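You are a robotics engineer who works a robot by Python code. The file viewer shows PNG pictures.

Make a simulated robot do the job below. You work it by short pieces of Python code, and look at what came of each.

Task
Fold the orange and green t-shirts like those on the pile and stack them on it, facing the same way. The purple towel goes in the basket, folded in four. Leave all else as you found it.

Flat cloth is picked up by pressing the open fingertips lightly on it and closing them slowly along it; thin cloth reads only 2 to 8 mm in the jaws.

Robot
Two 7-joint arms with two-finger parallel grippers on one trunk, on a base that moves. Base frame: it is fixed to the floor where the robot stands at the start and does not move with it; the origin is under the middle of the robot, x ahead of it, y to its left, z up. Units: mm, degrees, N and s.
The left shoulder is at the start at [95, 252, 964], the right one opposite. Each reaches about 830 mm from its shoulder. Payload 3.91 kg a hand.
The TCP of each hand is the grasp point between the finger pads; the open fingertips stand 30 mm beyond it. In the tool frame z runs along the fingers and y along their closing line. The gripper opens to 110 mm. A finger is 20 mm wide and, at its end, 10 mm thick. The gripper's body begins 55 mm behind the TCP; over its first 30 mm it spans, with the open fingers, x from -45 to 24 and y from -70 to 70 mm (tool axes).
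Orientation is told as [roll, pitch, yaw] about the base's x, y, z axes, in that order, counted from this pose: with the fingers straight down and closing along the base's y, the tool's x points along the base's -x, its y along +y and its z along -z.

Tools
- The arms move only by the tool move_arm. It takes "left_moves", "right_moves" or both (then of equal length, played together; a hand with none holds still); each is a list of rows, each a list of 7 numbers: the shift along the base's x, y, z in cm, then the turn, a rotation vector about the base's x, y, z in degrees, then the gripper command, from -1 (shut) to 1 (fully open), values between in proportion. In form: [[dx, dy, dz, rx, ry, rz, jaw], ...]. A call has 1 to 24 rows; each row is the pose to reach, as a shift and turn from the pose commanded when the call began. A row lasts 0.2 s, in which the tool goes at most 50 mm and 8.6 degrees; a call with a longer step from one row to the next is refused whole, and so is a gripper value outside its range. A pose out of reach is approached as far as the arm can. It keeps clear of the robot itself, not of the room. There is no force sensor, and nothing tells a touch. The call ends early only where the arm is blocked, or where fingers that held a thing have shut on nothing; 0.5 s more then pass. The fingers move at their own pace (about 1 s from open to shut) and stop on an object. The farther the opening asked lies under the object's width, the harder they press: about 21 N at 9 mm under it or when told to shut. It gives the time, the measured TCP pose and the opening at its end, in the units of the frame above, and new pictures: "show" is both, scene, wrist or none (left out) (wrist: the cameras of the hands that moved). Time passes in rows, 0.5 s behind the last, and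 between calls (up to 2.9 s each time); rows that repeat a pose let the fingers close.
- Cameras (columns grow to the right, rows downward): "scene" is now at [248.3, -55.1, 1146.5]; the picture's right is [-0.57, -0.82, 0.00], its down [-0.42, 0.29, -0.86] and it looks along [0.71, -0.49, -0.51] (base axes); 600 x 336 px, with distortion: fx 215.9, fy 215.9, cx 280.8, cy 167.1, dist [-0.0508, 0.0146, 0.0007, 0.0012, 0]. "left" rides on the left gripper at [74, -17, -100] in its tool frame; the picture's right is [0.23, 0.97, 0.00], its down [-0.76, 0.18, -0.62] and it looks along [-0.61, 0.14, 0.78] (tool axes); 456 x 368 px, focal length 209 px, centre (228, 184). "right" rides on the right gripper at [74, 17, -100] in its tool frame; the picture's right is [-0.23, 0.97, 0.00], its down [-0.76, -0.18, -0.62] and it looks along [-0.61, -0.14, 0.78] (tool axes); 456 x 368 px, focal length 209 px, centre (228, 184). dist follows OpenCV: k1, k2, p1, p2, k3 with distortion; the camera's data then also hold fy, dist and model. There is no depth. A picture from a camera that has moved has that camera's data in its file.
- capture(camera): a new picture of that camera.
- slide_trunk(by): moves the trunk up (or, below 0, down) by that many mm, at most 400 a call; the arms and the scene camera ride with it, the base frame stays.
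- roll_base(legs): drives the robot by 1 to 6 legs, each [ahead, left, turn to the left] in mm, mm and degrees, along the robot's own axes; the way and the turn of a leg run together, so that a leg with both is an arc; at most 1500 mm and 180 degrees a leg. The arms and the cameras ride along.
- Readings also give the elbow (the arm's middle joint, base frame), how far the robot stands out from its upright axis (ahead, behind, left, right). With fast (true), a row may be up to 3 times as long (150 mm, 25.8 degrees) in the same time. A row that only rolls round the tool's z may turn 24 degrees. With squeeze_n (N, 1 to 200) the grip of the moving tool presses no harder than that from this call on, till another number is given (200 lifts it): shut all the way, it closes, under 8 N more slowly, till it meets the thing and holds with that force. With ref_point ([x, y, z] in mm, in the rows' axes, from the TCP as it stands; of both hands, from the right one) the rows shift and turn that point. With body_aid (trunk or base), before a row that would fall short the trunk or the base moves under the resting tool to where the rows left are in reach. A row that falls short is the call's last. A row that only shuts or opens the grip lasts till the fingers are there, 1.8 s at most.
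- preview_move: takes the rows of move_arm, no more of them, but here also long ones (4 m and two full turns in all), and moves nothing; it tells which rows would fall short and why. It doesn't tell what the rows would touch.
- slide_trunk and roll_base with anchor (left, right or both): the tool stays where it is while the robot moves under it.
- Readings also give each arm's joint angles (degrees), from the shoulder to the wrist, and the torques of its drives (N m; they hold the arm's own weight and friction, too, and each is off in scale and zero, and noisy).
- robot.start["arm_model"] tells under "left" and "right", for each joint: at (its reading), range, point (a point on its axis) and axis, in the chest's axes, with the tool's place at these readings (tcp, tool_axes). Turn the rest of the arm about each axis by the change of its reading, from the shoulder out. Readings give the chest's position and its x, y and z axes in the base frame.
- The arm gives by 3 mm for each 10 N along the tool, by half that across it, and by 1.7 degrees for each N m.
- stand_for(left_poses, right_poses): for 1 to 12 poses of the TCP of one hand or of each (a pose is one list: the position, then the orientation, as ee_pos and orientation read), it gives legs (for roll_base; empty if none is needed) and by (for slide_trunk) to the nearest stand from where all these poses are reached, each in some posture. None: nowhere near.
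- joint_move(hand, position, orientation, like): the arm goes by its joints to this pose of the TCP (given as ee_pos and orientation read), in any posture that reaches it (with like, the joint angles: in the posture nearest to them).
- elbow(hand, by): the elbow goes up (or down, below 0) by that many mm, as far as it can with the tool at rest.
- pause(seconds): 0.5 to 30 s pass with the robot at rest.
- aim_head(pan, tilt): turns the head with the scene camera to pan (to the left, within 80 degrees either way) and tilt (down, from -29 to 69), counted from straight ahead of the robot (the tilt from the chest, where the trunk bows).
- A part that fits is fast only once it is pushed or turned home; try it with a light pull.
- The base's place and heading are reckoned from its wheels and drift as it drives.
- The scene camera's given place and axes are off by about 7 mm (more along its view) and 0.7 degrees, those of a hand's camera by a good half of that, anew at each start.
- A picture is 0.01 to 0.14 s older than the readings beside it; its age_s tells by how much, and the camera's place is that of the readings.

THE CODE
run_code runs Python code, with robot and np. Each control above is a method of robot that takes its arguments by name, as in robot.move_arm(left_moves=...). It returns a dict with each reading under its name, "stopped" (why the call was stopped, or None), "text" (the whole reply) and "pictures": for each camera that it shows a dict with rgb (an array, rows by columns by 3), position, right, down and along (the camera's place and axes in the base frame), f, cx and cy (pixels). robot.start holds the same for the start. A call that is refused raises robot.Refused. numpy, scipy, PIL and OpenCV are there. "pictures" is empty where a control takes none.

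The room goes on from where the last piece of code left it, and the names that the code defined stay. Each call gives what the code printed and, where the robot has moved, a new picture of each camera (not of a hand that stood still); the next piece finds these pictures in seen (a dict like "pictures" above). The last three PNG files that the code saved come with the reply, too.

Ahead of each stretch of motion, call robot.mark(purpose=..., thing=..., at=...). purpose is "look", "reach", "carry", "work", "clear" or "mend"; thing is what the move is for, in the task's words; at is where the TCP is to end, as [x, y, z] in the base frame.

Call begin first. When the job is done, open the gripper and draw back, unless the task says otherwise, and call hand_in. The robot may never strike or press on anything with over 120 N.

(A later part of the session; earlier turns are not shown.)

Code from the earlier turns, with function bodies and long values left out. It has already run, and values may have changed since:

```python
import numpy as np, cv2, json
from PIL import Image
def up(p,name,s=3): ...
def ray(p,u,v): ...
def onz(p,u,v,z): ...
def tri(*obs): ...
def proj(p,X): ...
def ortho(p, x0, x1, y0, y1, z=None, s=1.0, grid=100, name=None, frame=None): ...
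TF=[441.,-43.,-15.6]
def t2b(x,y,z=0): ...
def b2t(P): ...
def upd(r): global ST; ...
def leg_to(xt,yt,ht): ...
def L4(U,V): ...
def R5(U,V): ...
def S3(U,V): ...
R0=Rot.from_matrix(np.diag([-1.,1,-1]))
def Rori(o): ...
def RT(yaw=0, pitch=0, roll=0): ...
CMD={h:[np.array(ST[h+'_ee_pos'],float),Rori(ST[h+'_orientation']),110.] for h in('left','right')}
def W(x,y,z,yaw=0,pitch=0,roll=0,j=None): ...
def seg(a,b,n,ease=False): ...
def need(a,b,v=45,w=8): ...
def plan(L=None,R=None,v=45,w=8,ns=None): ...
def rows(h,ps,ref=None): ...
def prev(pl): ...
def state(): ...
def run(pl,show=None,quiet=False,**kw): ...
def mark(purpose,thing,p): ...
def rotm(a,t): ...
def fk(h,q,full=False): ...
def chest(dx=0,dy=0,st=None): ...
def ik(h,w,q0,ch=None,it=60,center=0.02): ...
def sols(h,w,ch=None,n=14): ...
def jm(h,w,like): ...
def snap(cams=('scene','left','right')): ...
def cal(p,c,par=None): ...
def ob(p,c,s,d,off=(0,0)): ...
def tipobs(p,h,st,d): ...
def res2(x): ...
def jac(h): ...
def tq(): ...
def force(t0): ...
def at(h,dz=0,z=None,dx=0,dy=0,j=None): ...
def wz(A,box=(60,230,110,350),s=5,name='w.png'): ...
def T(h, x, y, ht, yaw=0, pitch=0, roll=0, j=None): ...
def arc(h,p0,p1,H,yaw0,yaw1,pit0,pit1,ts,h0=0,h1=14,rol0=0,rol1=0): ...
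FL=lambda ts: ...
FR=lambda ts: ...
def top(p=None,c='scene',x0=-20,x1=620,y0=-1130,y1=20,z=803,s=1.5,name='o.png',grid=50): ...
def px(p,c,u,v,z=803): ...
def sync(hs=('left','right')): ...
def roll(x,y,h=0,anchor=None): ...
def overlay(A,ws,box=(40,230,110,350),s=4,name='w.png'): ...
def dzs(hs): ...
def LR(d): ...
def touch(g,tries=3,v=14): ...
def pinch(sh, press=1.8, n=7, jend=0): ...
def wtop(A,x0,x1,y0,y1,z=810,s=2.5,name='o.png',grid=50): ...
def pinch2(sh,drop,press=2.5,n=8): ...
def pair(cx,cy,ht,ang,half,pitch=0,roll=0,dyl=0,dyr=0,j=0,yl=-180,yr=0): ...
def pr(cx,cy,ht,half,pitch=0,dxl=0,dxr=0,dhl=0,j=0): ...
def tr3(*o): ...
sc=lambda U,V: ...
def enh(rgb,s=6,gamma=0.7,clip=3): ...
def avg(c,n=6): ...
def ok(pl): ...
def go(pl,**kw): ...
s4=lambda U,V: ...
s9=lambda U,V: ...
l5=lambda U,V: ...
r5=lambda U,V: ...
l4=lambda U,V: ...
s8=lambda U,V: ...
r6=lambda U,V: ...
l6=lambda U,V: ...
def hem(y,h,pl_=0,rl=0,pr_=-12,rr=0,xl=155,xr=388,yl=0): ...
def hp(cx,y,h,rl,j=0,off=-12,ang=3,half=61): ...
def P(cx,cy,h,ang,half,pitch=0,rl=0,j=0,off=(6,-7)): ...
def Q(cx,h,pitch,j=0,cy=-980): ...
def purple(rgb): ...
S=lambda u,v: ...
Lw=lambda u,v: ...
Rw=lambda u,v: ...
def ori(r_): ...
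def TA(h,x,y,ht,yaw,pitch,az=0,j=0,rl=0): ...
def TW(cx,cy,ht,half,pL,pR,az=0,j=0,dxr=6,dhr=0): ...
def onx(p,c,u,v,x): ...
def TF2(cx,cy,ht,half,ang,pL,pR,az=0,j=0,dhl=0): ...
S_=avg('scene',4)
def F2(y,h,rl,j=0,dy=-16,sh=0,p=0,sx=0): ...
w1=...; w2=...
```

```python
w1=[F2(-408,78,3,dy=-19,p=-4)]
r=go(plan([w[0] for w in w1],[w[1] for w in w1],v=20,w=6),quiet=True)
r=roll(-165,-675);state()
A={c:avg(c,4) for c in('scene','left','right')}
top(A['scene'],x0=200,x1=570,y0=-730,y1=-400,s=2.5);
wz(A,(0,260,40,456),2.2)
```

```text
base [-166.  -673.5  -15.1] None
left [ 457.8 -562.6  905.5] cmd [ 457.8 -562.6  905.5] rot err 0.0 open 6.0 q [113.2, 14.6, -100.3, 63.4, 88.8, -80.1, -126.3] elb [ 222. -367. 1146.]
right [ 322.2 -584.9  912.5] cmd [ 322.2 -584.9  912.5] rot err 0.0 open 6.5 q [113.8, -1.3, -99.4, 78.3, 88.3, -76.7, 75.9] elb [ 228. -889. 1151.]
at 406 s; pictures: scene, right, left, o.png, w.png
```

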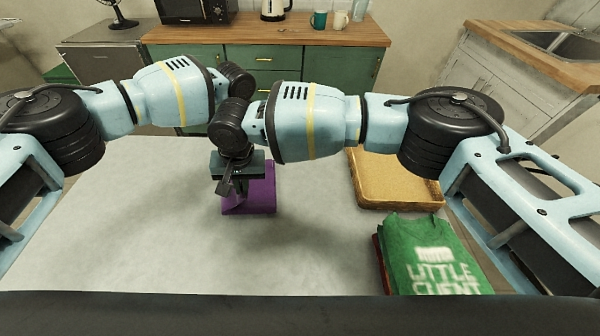

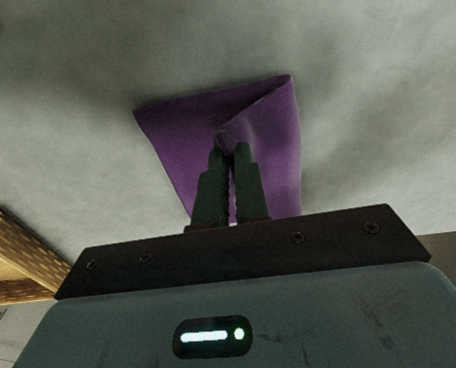

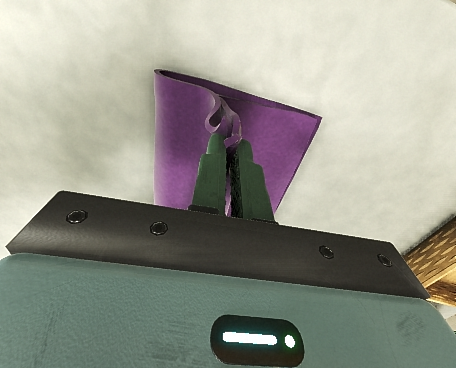

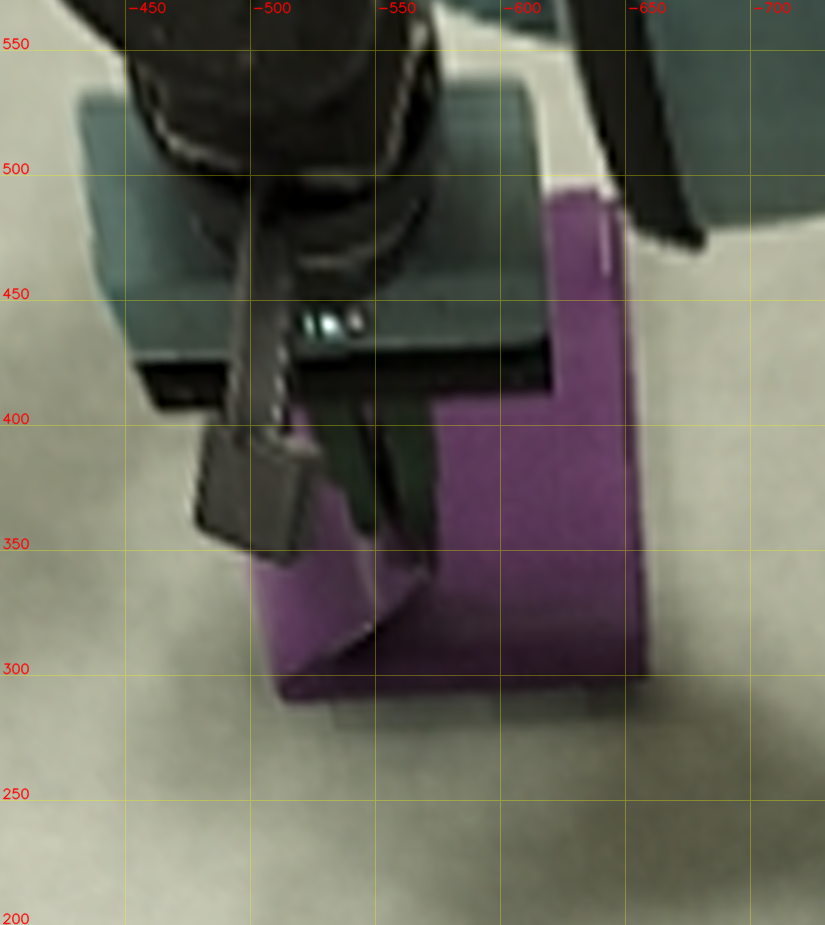

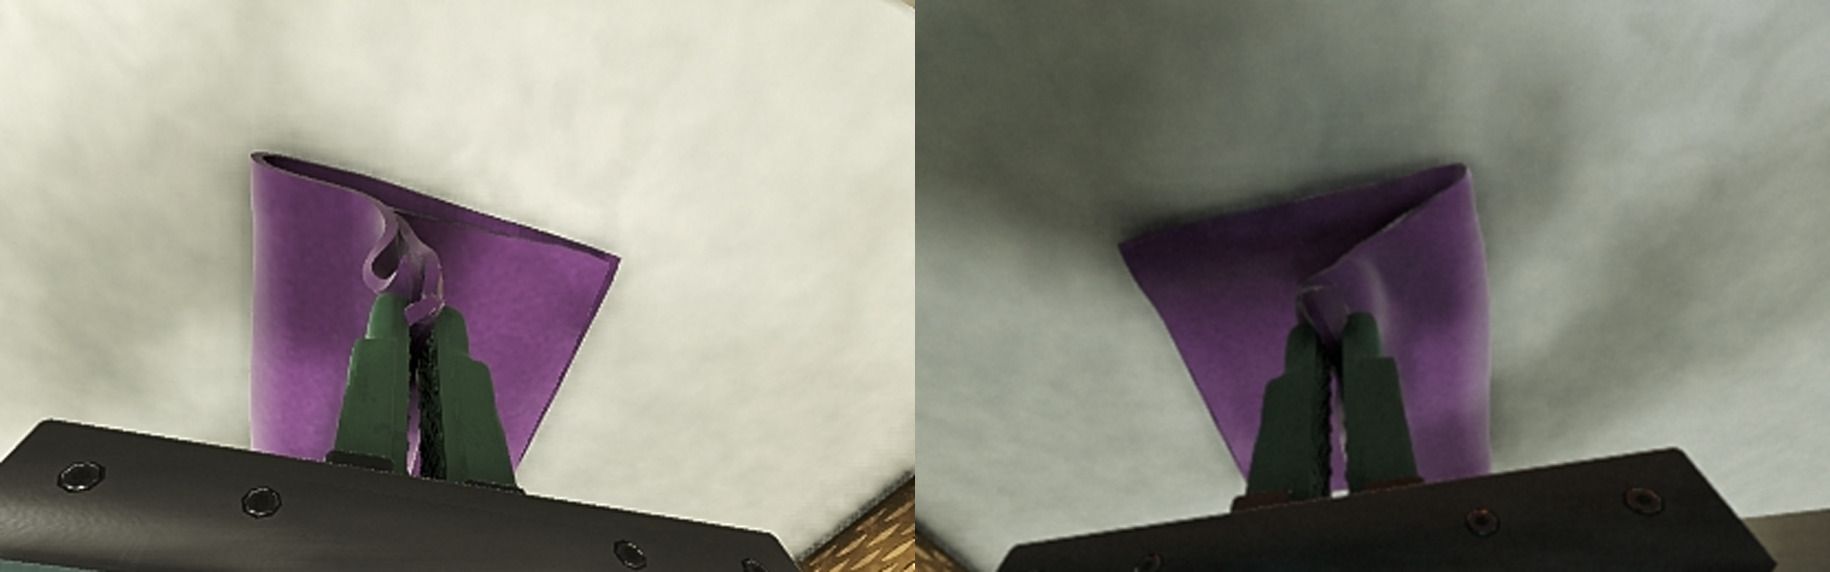

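```python
f=lambda u:40+u/2.2-.5
print('L corner',px(A['left'],'left',f(620),258/2.2-.5,801),'crease',px(A['left'],'left',f(252),155/2.2-.5,811),'edge',px(A['left'],'left',f(520),465/2.2-.5,801))
print('R corner',px(A['right'],'right',f(1118-915),245/2.2-.5,816),'crease',px(A['right'],'right',f(1467-915),166/2.2-.5,820),'edge',px(A['right'],'right',f(1240-915),475/2.2-.5,808))
for h in('left','right'):print(b2t(CMD[h][0]+30*(CMD[h][1]*R0).apply([0,0,1.])).round(1))
```

```text
L corner [ 488.8 -643.6  801. ] crease [ 481.  -484.8  811. ] edge [ 362.5 -654.3  801. ]
R corner [ 303.5 -663.9  816. ] crease [ 294.4 -522.3  820. ] edge [ 463.2 -657.1  808. ]
[ 459.6 -560.9  875.6]
[ 324.  -583.1  882.6]
at 406 s; pictures: none, as the robot has not moved
```

```python
def G(yl,yr,hl,hr,rl,j=0,p=-6): return TA('left',463,yl,hl,-180,p,4,j,rl=rl),TA('right',328.5,yr,hr,0,p,4,j,rl=rl)
ws=[G(-590,-608,58,58,11),G(-609,-625,30,33,16),G(-612,-628,17,22,17)]
r=go(plan([w[0] for w in ws],[w[1] for w in ws],v=16,w=6))
A={c:avg(c,4) for c in('left','right')}
wz(A,(20,230,80,400),3)
```

```text
left [ 460.4 -619.4  843.4] cmd [ 460.5 -620.9  843. ] rot err 0.2 open 6.0 q [106.6, -5.6, -106.4, 40.6, 81.3, -83.4, -128.0] elb [ 218. -483. 1106.]
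right [ 326.8 -635.   856.5] cmd [ 326.  -636.9  855.5] rot err 0.1 open 6.0 q [106.2, 14.1, -100.4, 90.7, 80.0, -59.9, 76.1] elb [ 223. -979. 1106.]
at 408 s; pictures: scene, right, left, w.png
```

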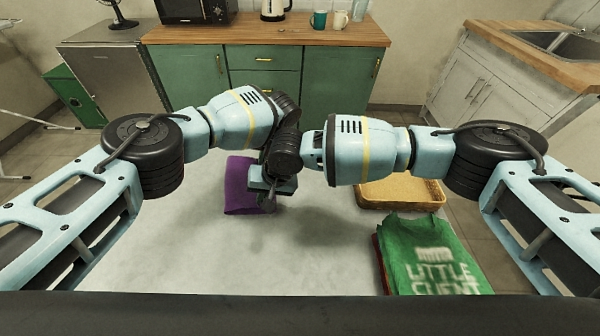

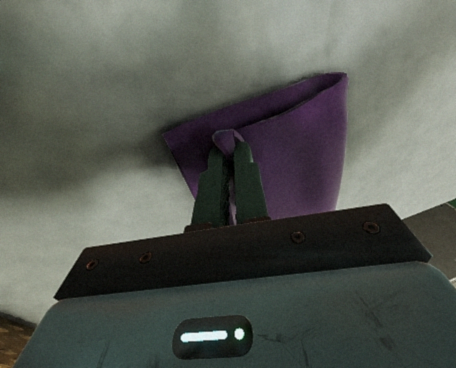

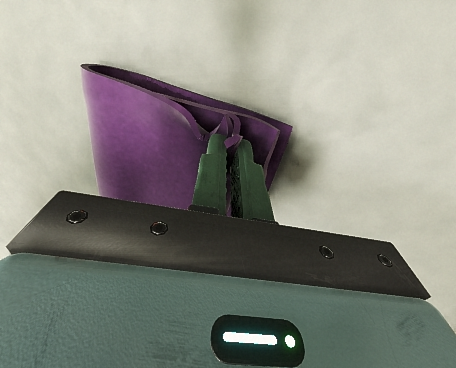

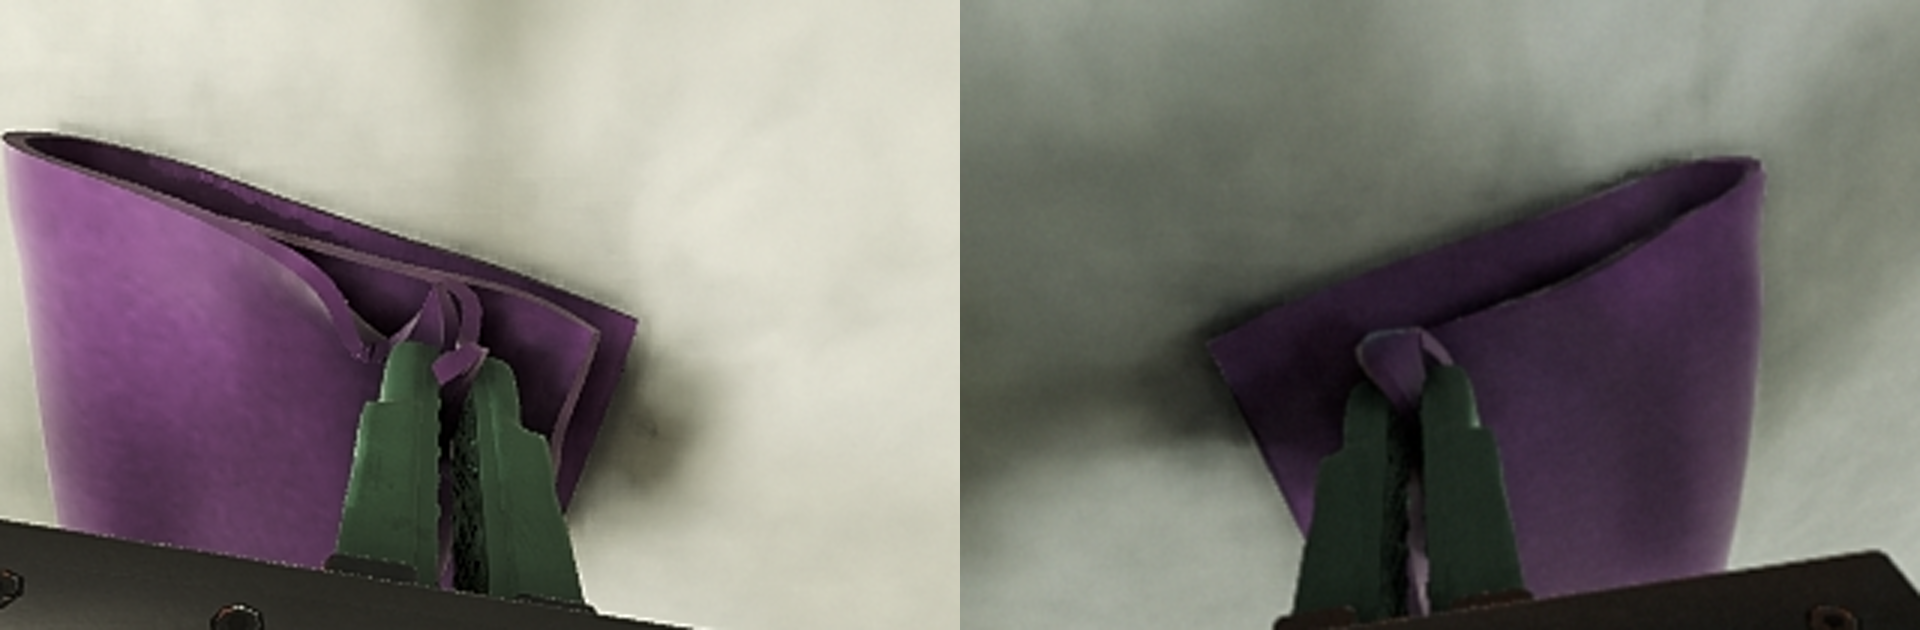

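```python
ws=[G(-624,-640,20,25,10,28,p=-5),G(-648,-662,19,24,4,30,p=-4),G(-654,-668,50,55,0,34,p=-3)]
mark('clear','purple towel',ws[-1][0])
r=go(plan([w[0] for w in ws],[w[1] for w in ws],v=[12,10,20],w=6,ns=[3,0,0]))
A={c:avg(c,4) for c in('scene','left','right')}
wz(A,(20,230,40,420),2.5)
wtop(A,260,520,-700,-460,z=812,s=3,grid=25)
```

```text
left [ 461.4 -652.2  876.5] cmd [ 461.4 -654.1  877.5] rot err 0.1 open 34.0 q [108.5, -0.1, -98.4, 47.1, 89.1, -77.9, -128.6] elb [ 224. -452. 1120.]
right [ 327.4 -666.7  890. ] cmd [ 326.9 -668.1  890. ] rot err 0.1 open 34.5 q [113.0, 10.2, -101.9, 88.2, 86.0, -77.1, 75.3] elb [ 230. -956. 1145.]
at 410 s; pictures: scene, right, left, w.png, o.png
```

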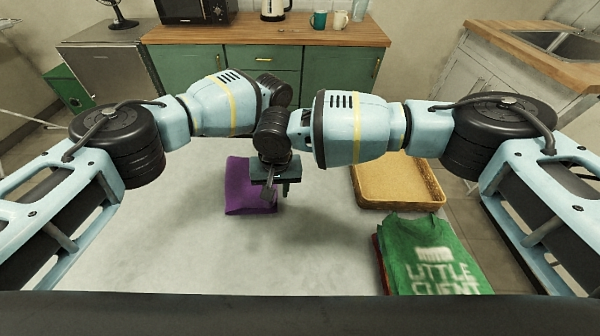

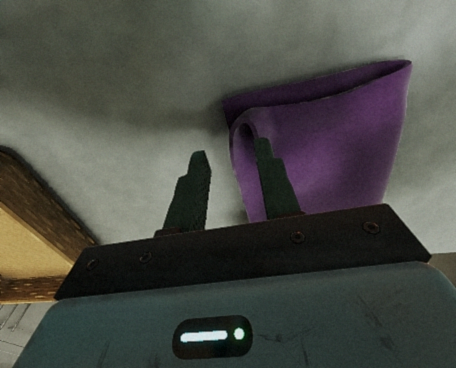

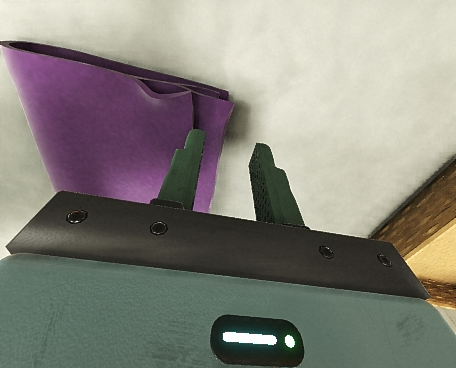

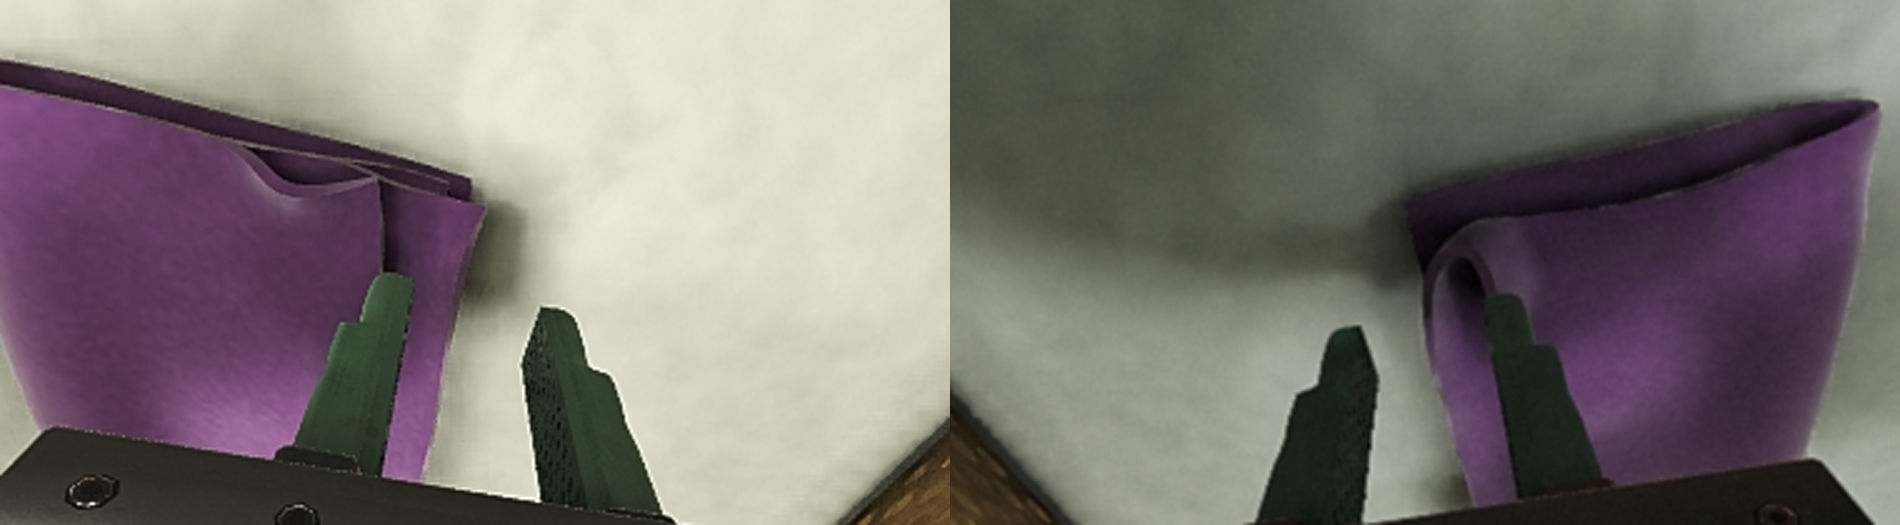

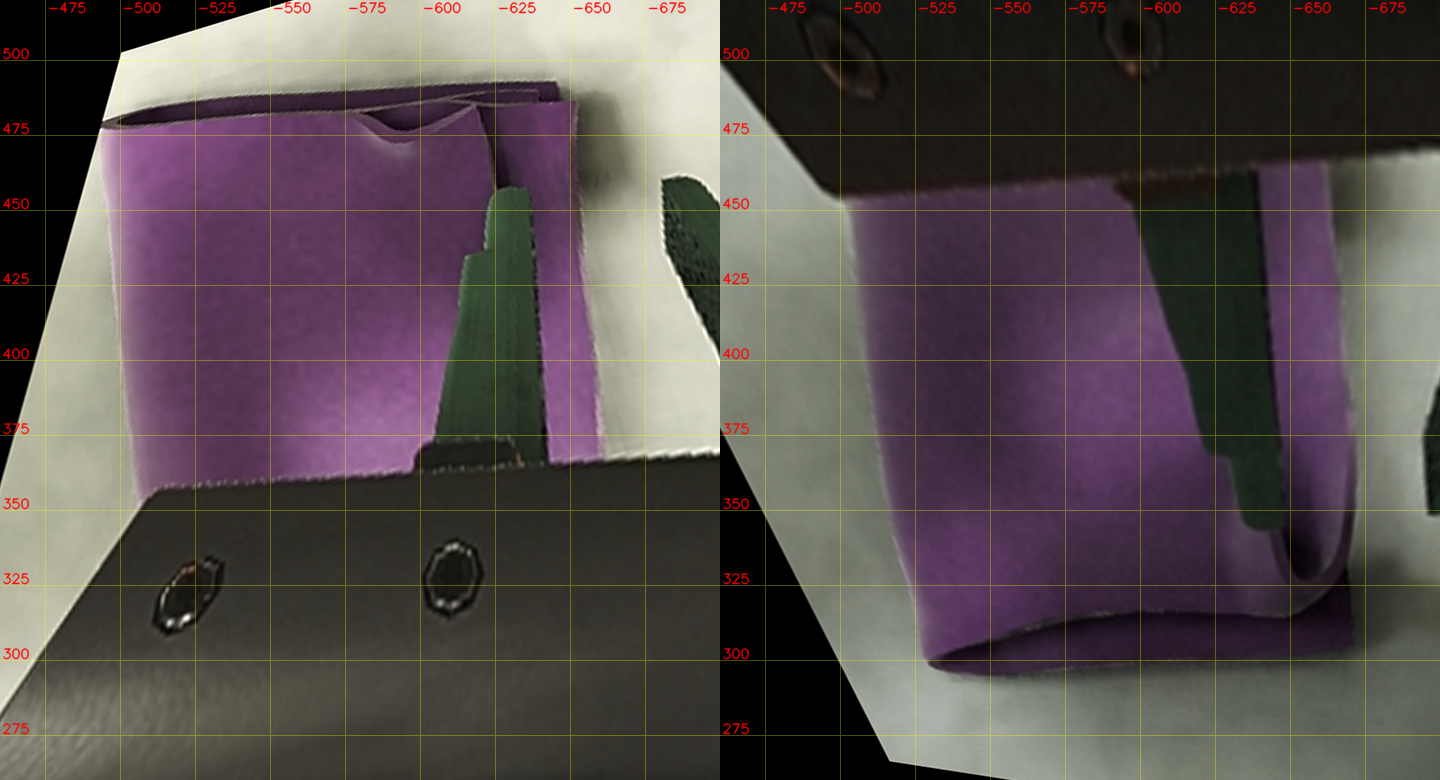

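```python
a=[TA('left',440,-560,100,-165,-5,4,40),TA('left',340,-420,170,-130,-10,0,50)]
b=[TA('right',322,-650,75,30,-5,4,45),TA('right',318,-603,62,90,-12,4,56)]
gR=TA('right',322,-603,6,90,-13,4,56)
print(ok(plan(a+[a[-1]],b+[gR],v=45)))
mark('reach','purple towel',gR)
r=go(plan(a,b,v=45))
A={c:avg(c,5) for c in('scene','left','right')}
overlay({'right':A['right']},dict(right=gR),box=(0,230,80,400),s=4)
Image.fromarray(enh(A['scene']['rgb'][140:230,205:315],10,clip=2)).save('s.png')
```

```text
True
left [ 335.1 -418.6  996.5] cmd [ 334.8 -420.   997. ] rot err 0.3 open 50.8 q [123.4, 53.0, -96.9, 111.6, 86.5, -83.0, -71.4] elb [ 113. -175. 1191.]
right [ 312.4 -601.7  897. ] cmd [ 311.8 -603.4  896.3] rot err 0.2 open 56.5 q [117.2, 0.2, -106.3, 88.1, 80.7, -72.8, -2.9] elb [ 230. -898. 1167.]
at 414 s; pictures: scene, right, left, w.png, s.png
```

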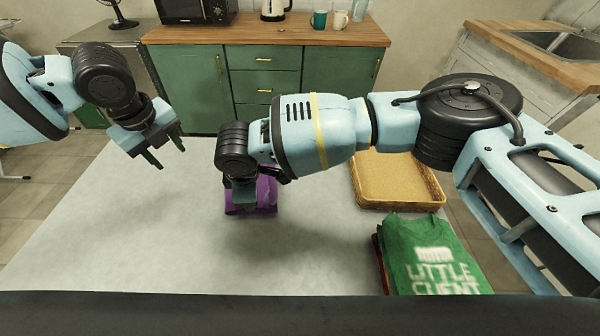

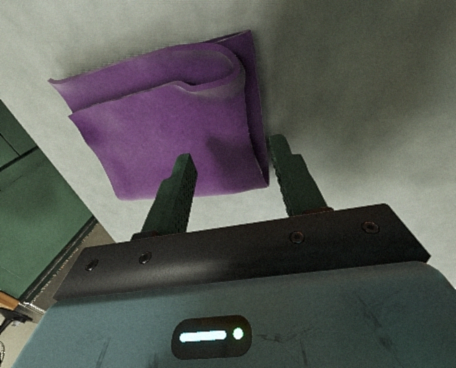

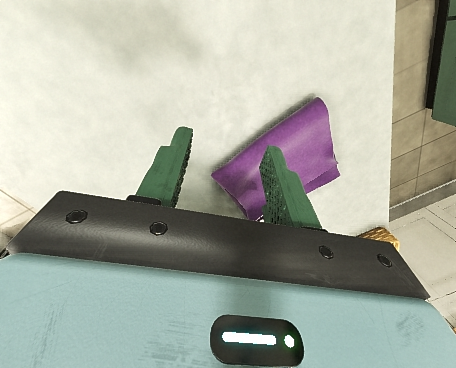

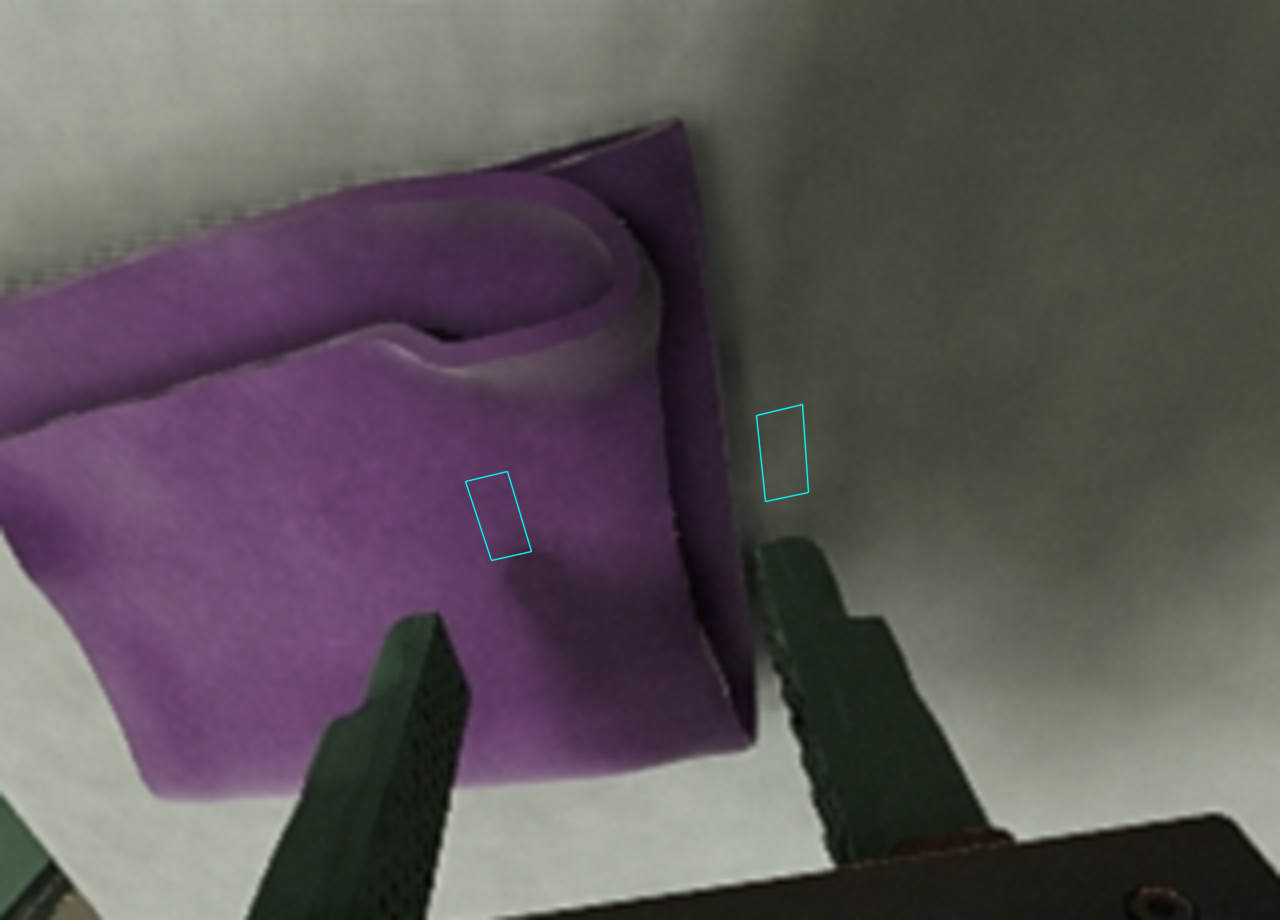

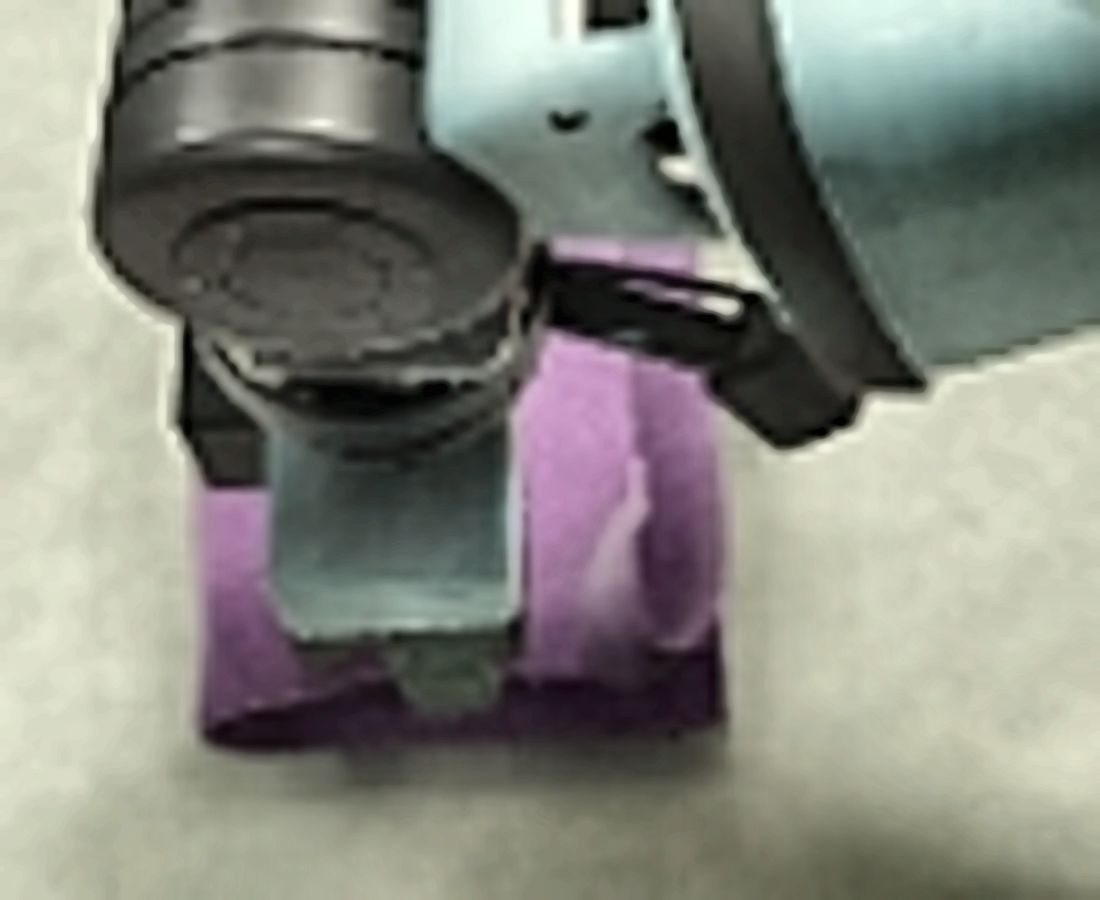

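```python
print('U',tr3(('scene',205+67-.5,140+64.2-.5),('right',80+630/4-.5,280/4-.5)))
print('corner',tr3(('scene',205+72.5-.5,140+72-.5),('right',80+683/4-.5,120/4-.5)))
gR=TA('right',326,-600,6,90,-14,4,57)
touch(dict(right=gR))
A={c:avg(c,4) for c in('right',)}
wz(A,(20,230,80,400),4);state()
```

```text
U (array([ 317.1, -647.6,  816.7]), [0.9, 0.9])
corner (array([ 310. , -665.5,  785.2]), [2.4, 2.4])
dz {'right': np.float64(1.1)} {'right': 841.2}
left [ 335.2 -419.   996.7] cmd [ 334.8 -420.   997. ] rot err 0.3 open 50.8 q [123.4, 53.0, -96.9, 111.5, 86.5, -83.0, -71.4] elb [ 113. -175. 1191.]
right [ 319.2 -598.7  841.2] cmd [ 318.8 -600.5  840.1] rot err 0.4 open 56.5 q [111.4, -1.9, -110.0, 83.6, 74.3, -69.0, -2.2] elb [ 227. -888. 1132.]
at 415 s; pictures: scene, right, w.png
```

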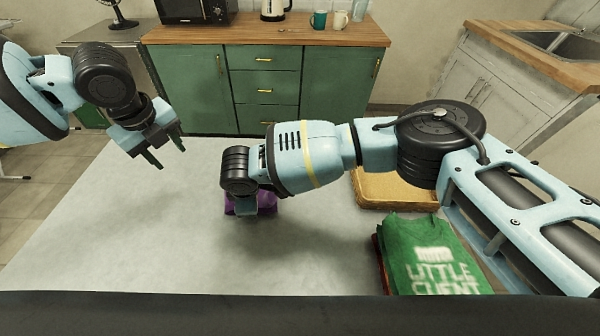

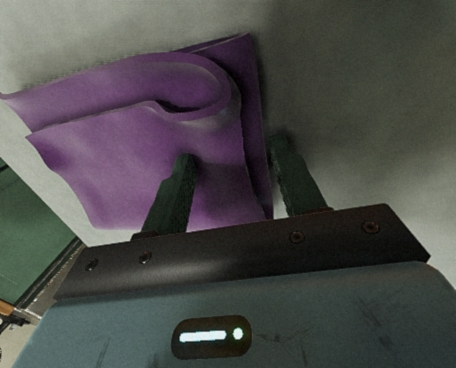

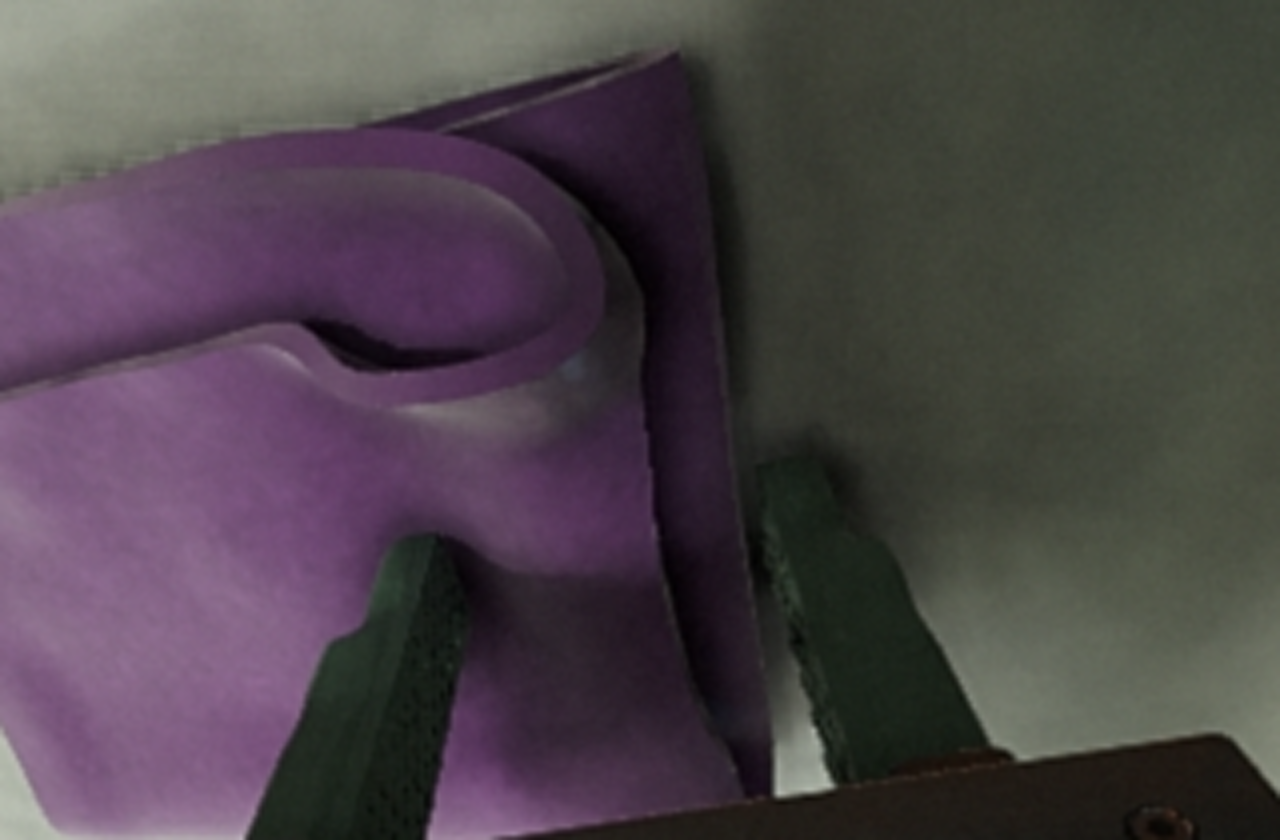

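```python
r=pinch2({'right':(19,1.3)},{'right':4.5},press=2.5,n=10)
mark('carry','purple towel',TA('right',370,-1000,25,90,-14,0))
r=go(plan(None,[TA('right',352,-598.5,40,90,-11,4,0)],v=12))
A={c:avg(c,4) for c in('right','left','scene')}
wz(A,(20,300,80,400),3)
Image.fromarray(enh(A['scene']['rgb'][140:230,205:315],10,clip=2)).save('s.png')
```

```text
left [ 333.8 -419.2  997.2] cmd [ 334.8 -420.   997. ] rot err 0.3 open 50.8 q [123.4, 53.0, -96.9, 111.6, 86.5, -83.0, -71.3] elb [ 113. -175. 1191.]
right [ 336.8 -596.6  840.7] cmd [ 337.8 -599.2  834.2] rot err 0.6 open 16.8 q [110.7, -2.4, -109.5, 79.7, 74.4, -68.0, -5.3] elb [ 226. -885. 1128.]
left [ 334.7 -419.1  996.9] cmd [ 334.8 -420.   997. ] rot err 0.3 open 50.8 q [123.5, 53.0, -96.8, 111.7, 86.6, -83.1, -71.3] elb [ 113. -175. 1191.]
right [ 346.9 -597.4  875.1] cmd [ 346.3 -598.9  874.4] rot err 0.3 open 15.0 q [113.7, -2.1, -106.4, 77.3, 81.7, -71.3, -11.4] elb [ 228. -885. 1146.]
at 419 s; pictures: scene, right, w.png, s.png
```

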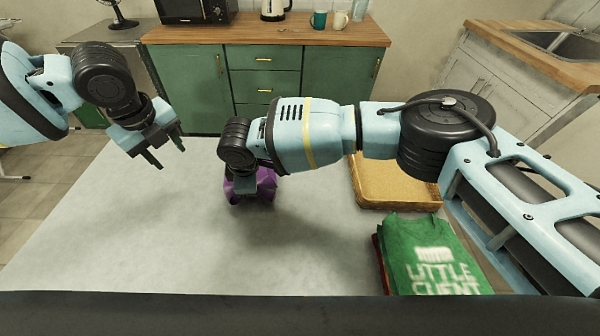

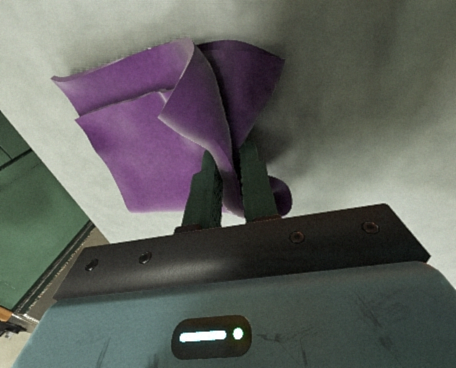

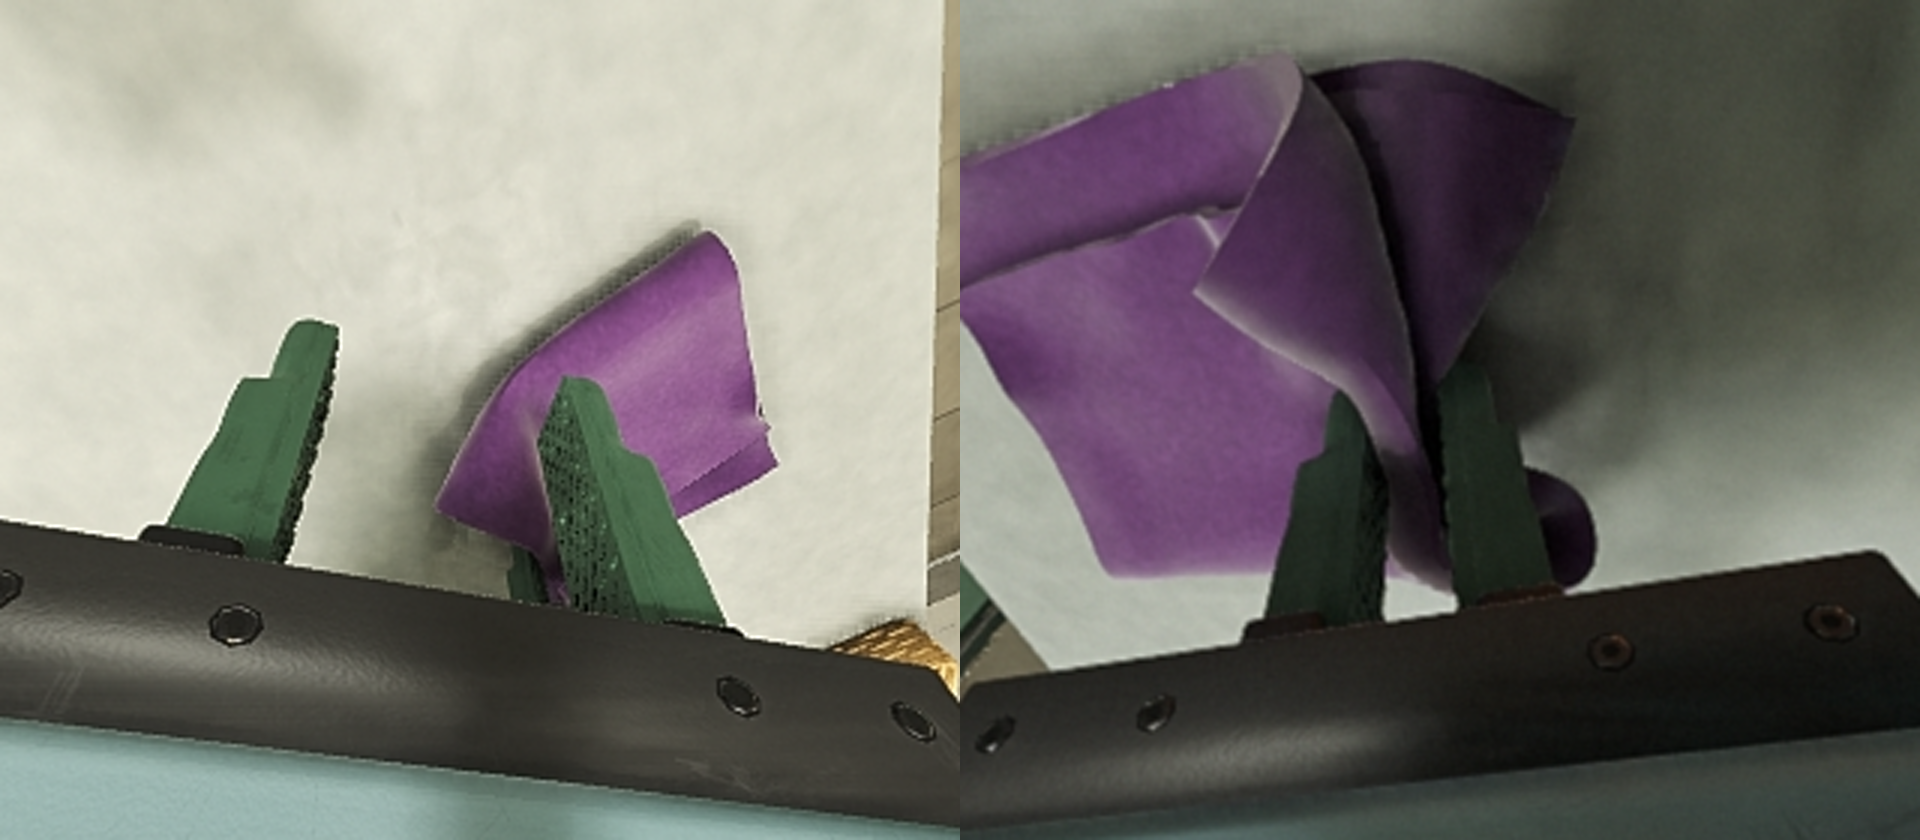

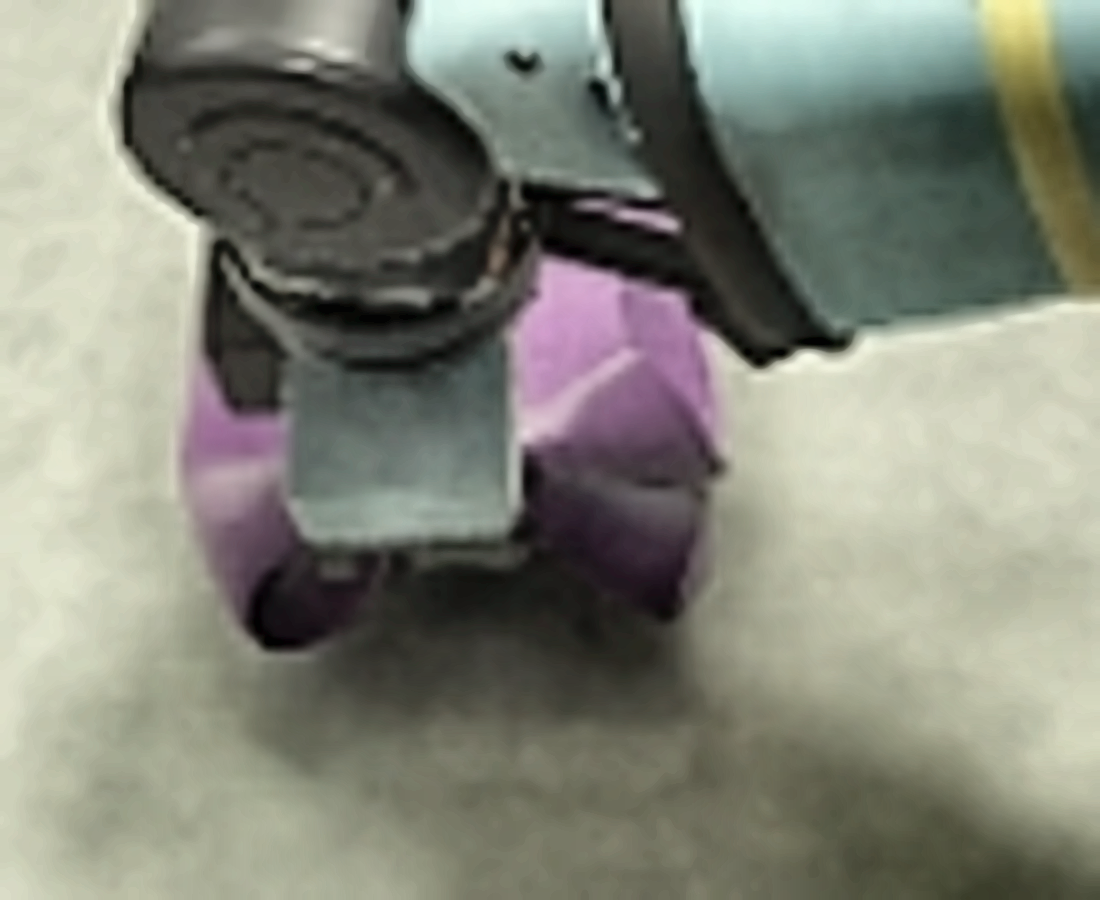

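```python
ws=[TA('right',385,-602,105,90,-6,3),TA('right',430,-625,180,90,-6,2),TA('right',480,-760,225,90,-12,0)]
pl=plan(None,ws,v=[22,25,28],w=6)
r=go(pl,quiet=True)
r=roll(-168,-850);state()
A={c:avg(c,5) for c in('right','left','scene')}
Image.fromarray(np.hstack([ortho(cal(A[c],c),260,640,-1160,-830,z=850,s=2.2,frame=TF,grid=50) for c in('right','scene')])).save('o.png')
wz(A,(0,300,0,456),2)
Image.fromarray(cv2.resize(A['scene']['rgb'][40:240,230:480],None,fx=5,fy=5,interpolation=cv2.INTER_CUBIC)).save('s.png')
```

```text
base [-166.5 -850.   -15.6] None
left [ 334.7 -597.1  996.9] cmd [ 334.7 -597.1  996.9] rot err 0.0 open 50.8 q [123.5, 53.0, -96.8, 111.7, 86.6, -83.1, -71.3] elb [ 115. -351. 1190.]
right [ 471.4 -938.2 1059.3] cmd [ 471.4 -938.2 1059.3] rot err 0.0 open 15.0 q [127.2, 14.3, -96.6, 65.5, 93.4, -84.4, -38.8] elb [  215. -1157.  1228.]
at 426 s; pictures: scene, right, left, o.png, w.png, s.png
```

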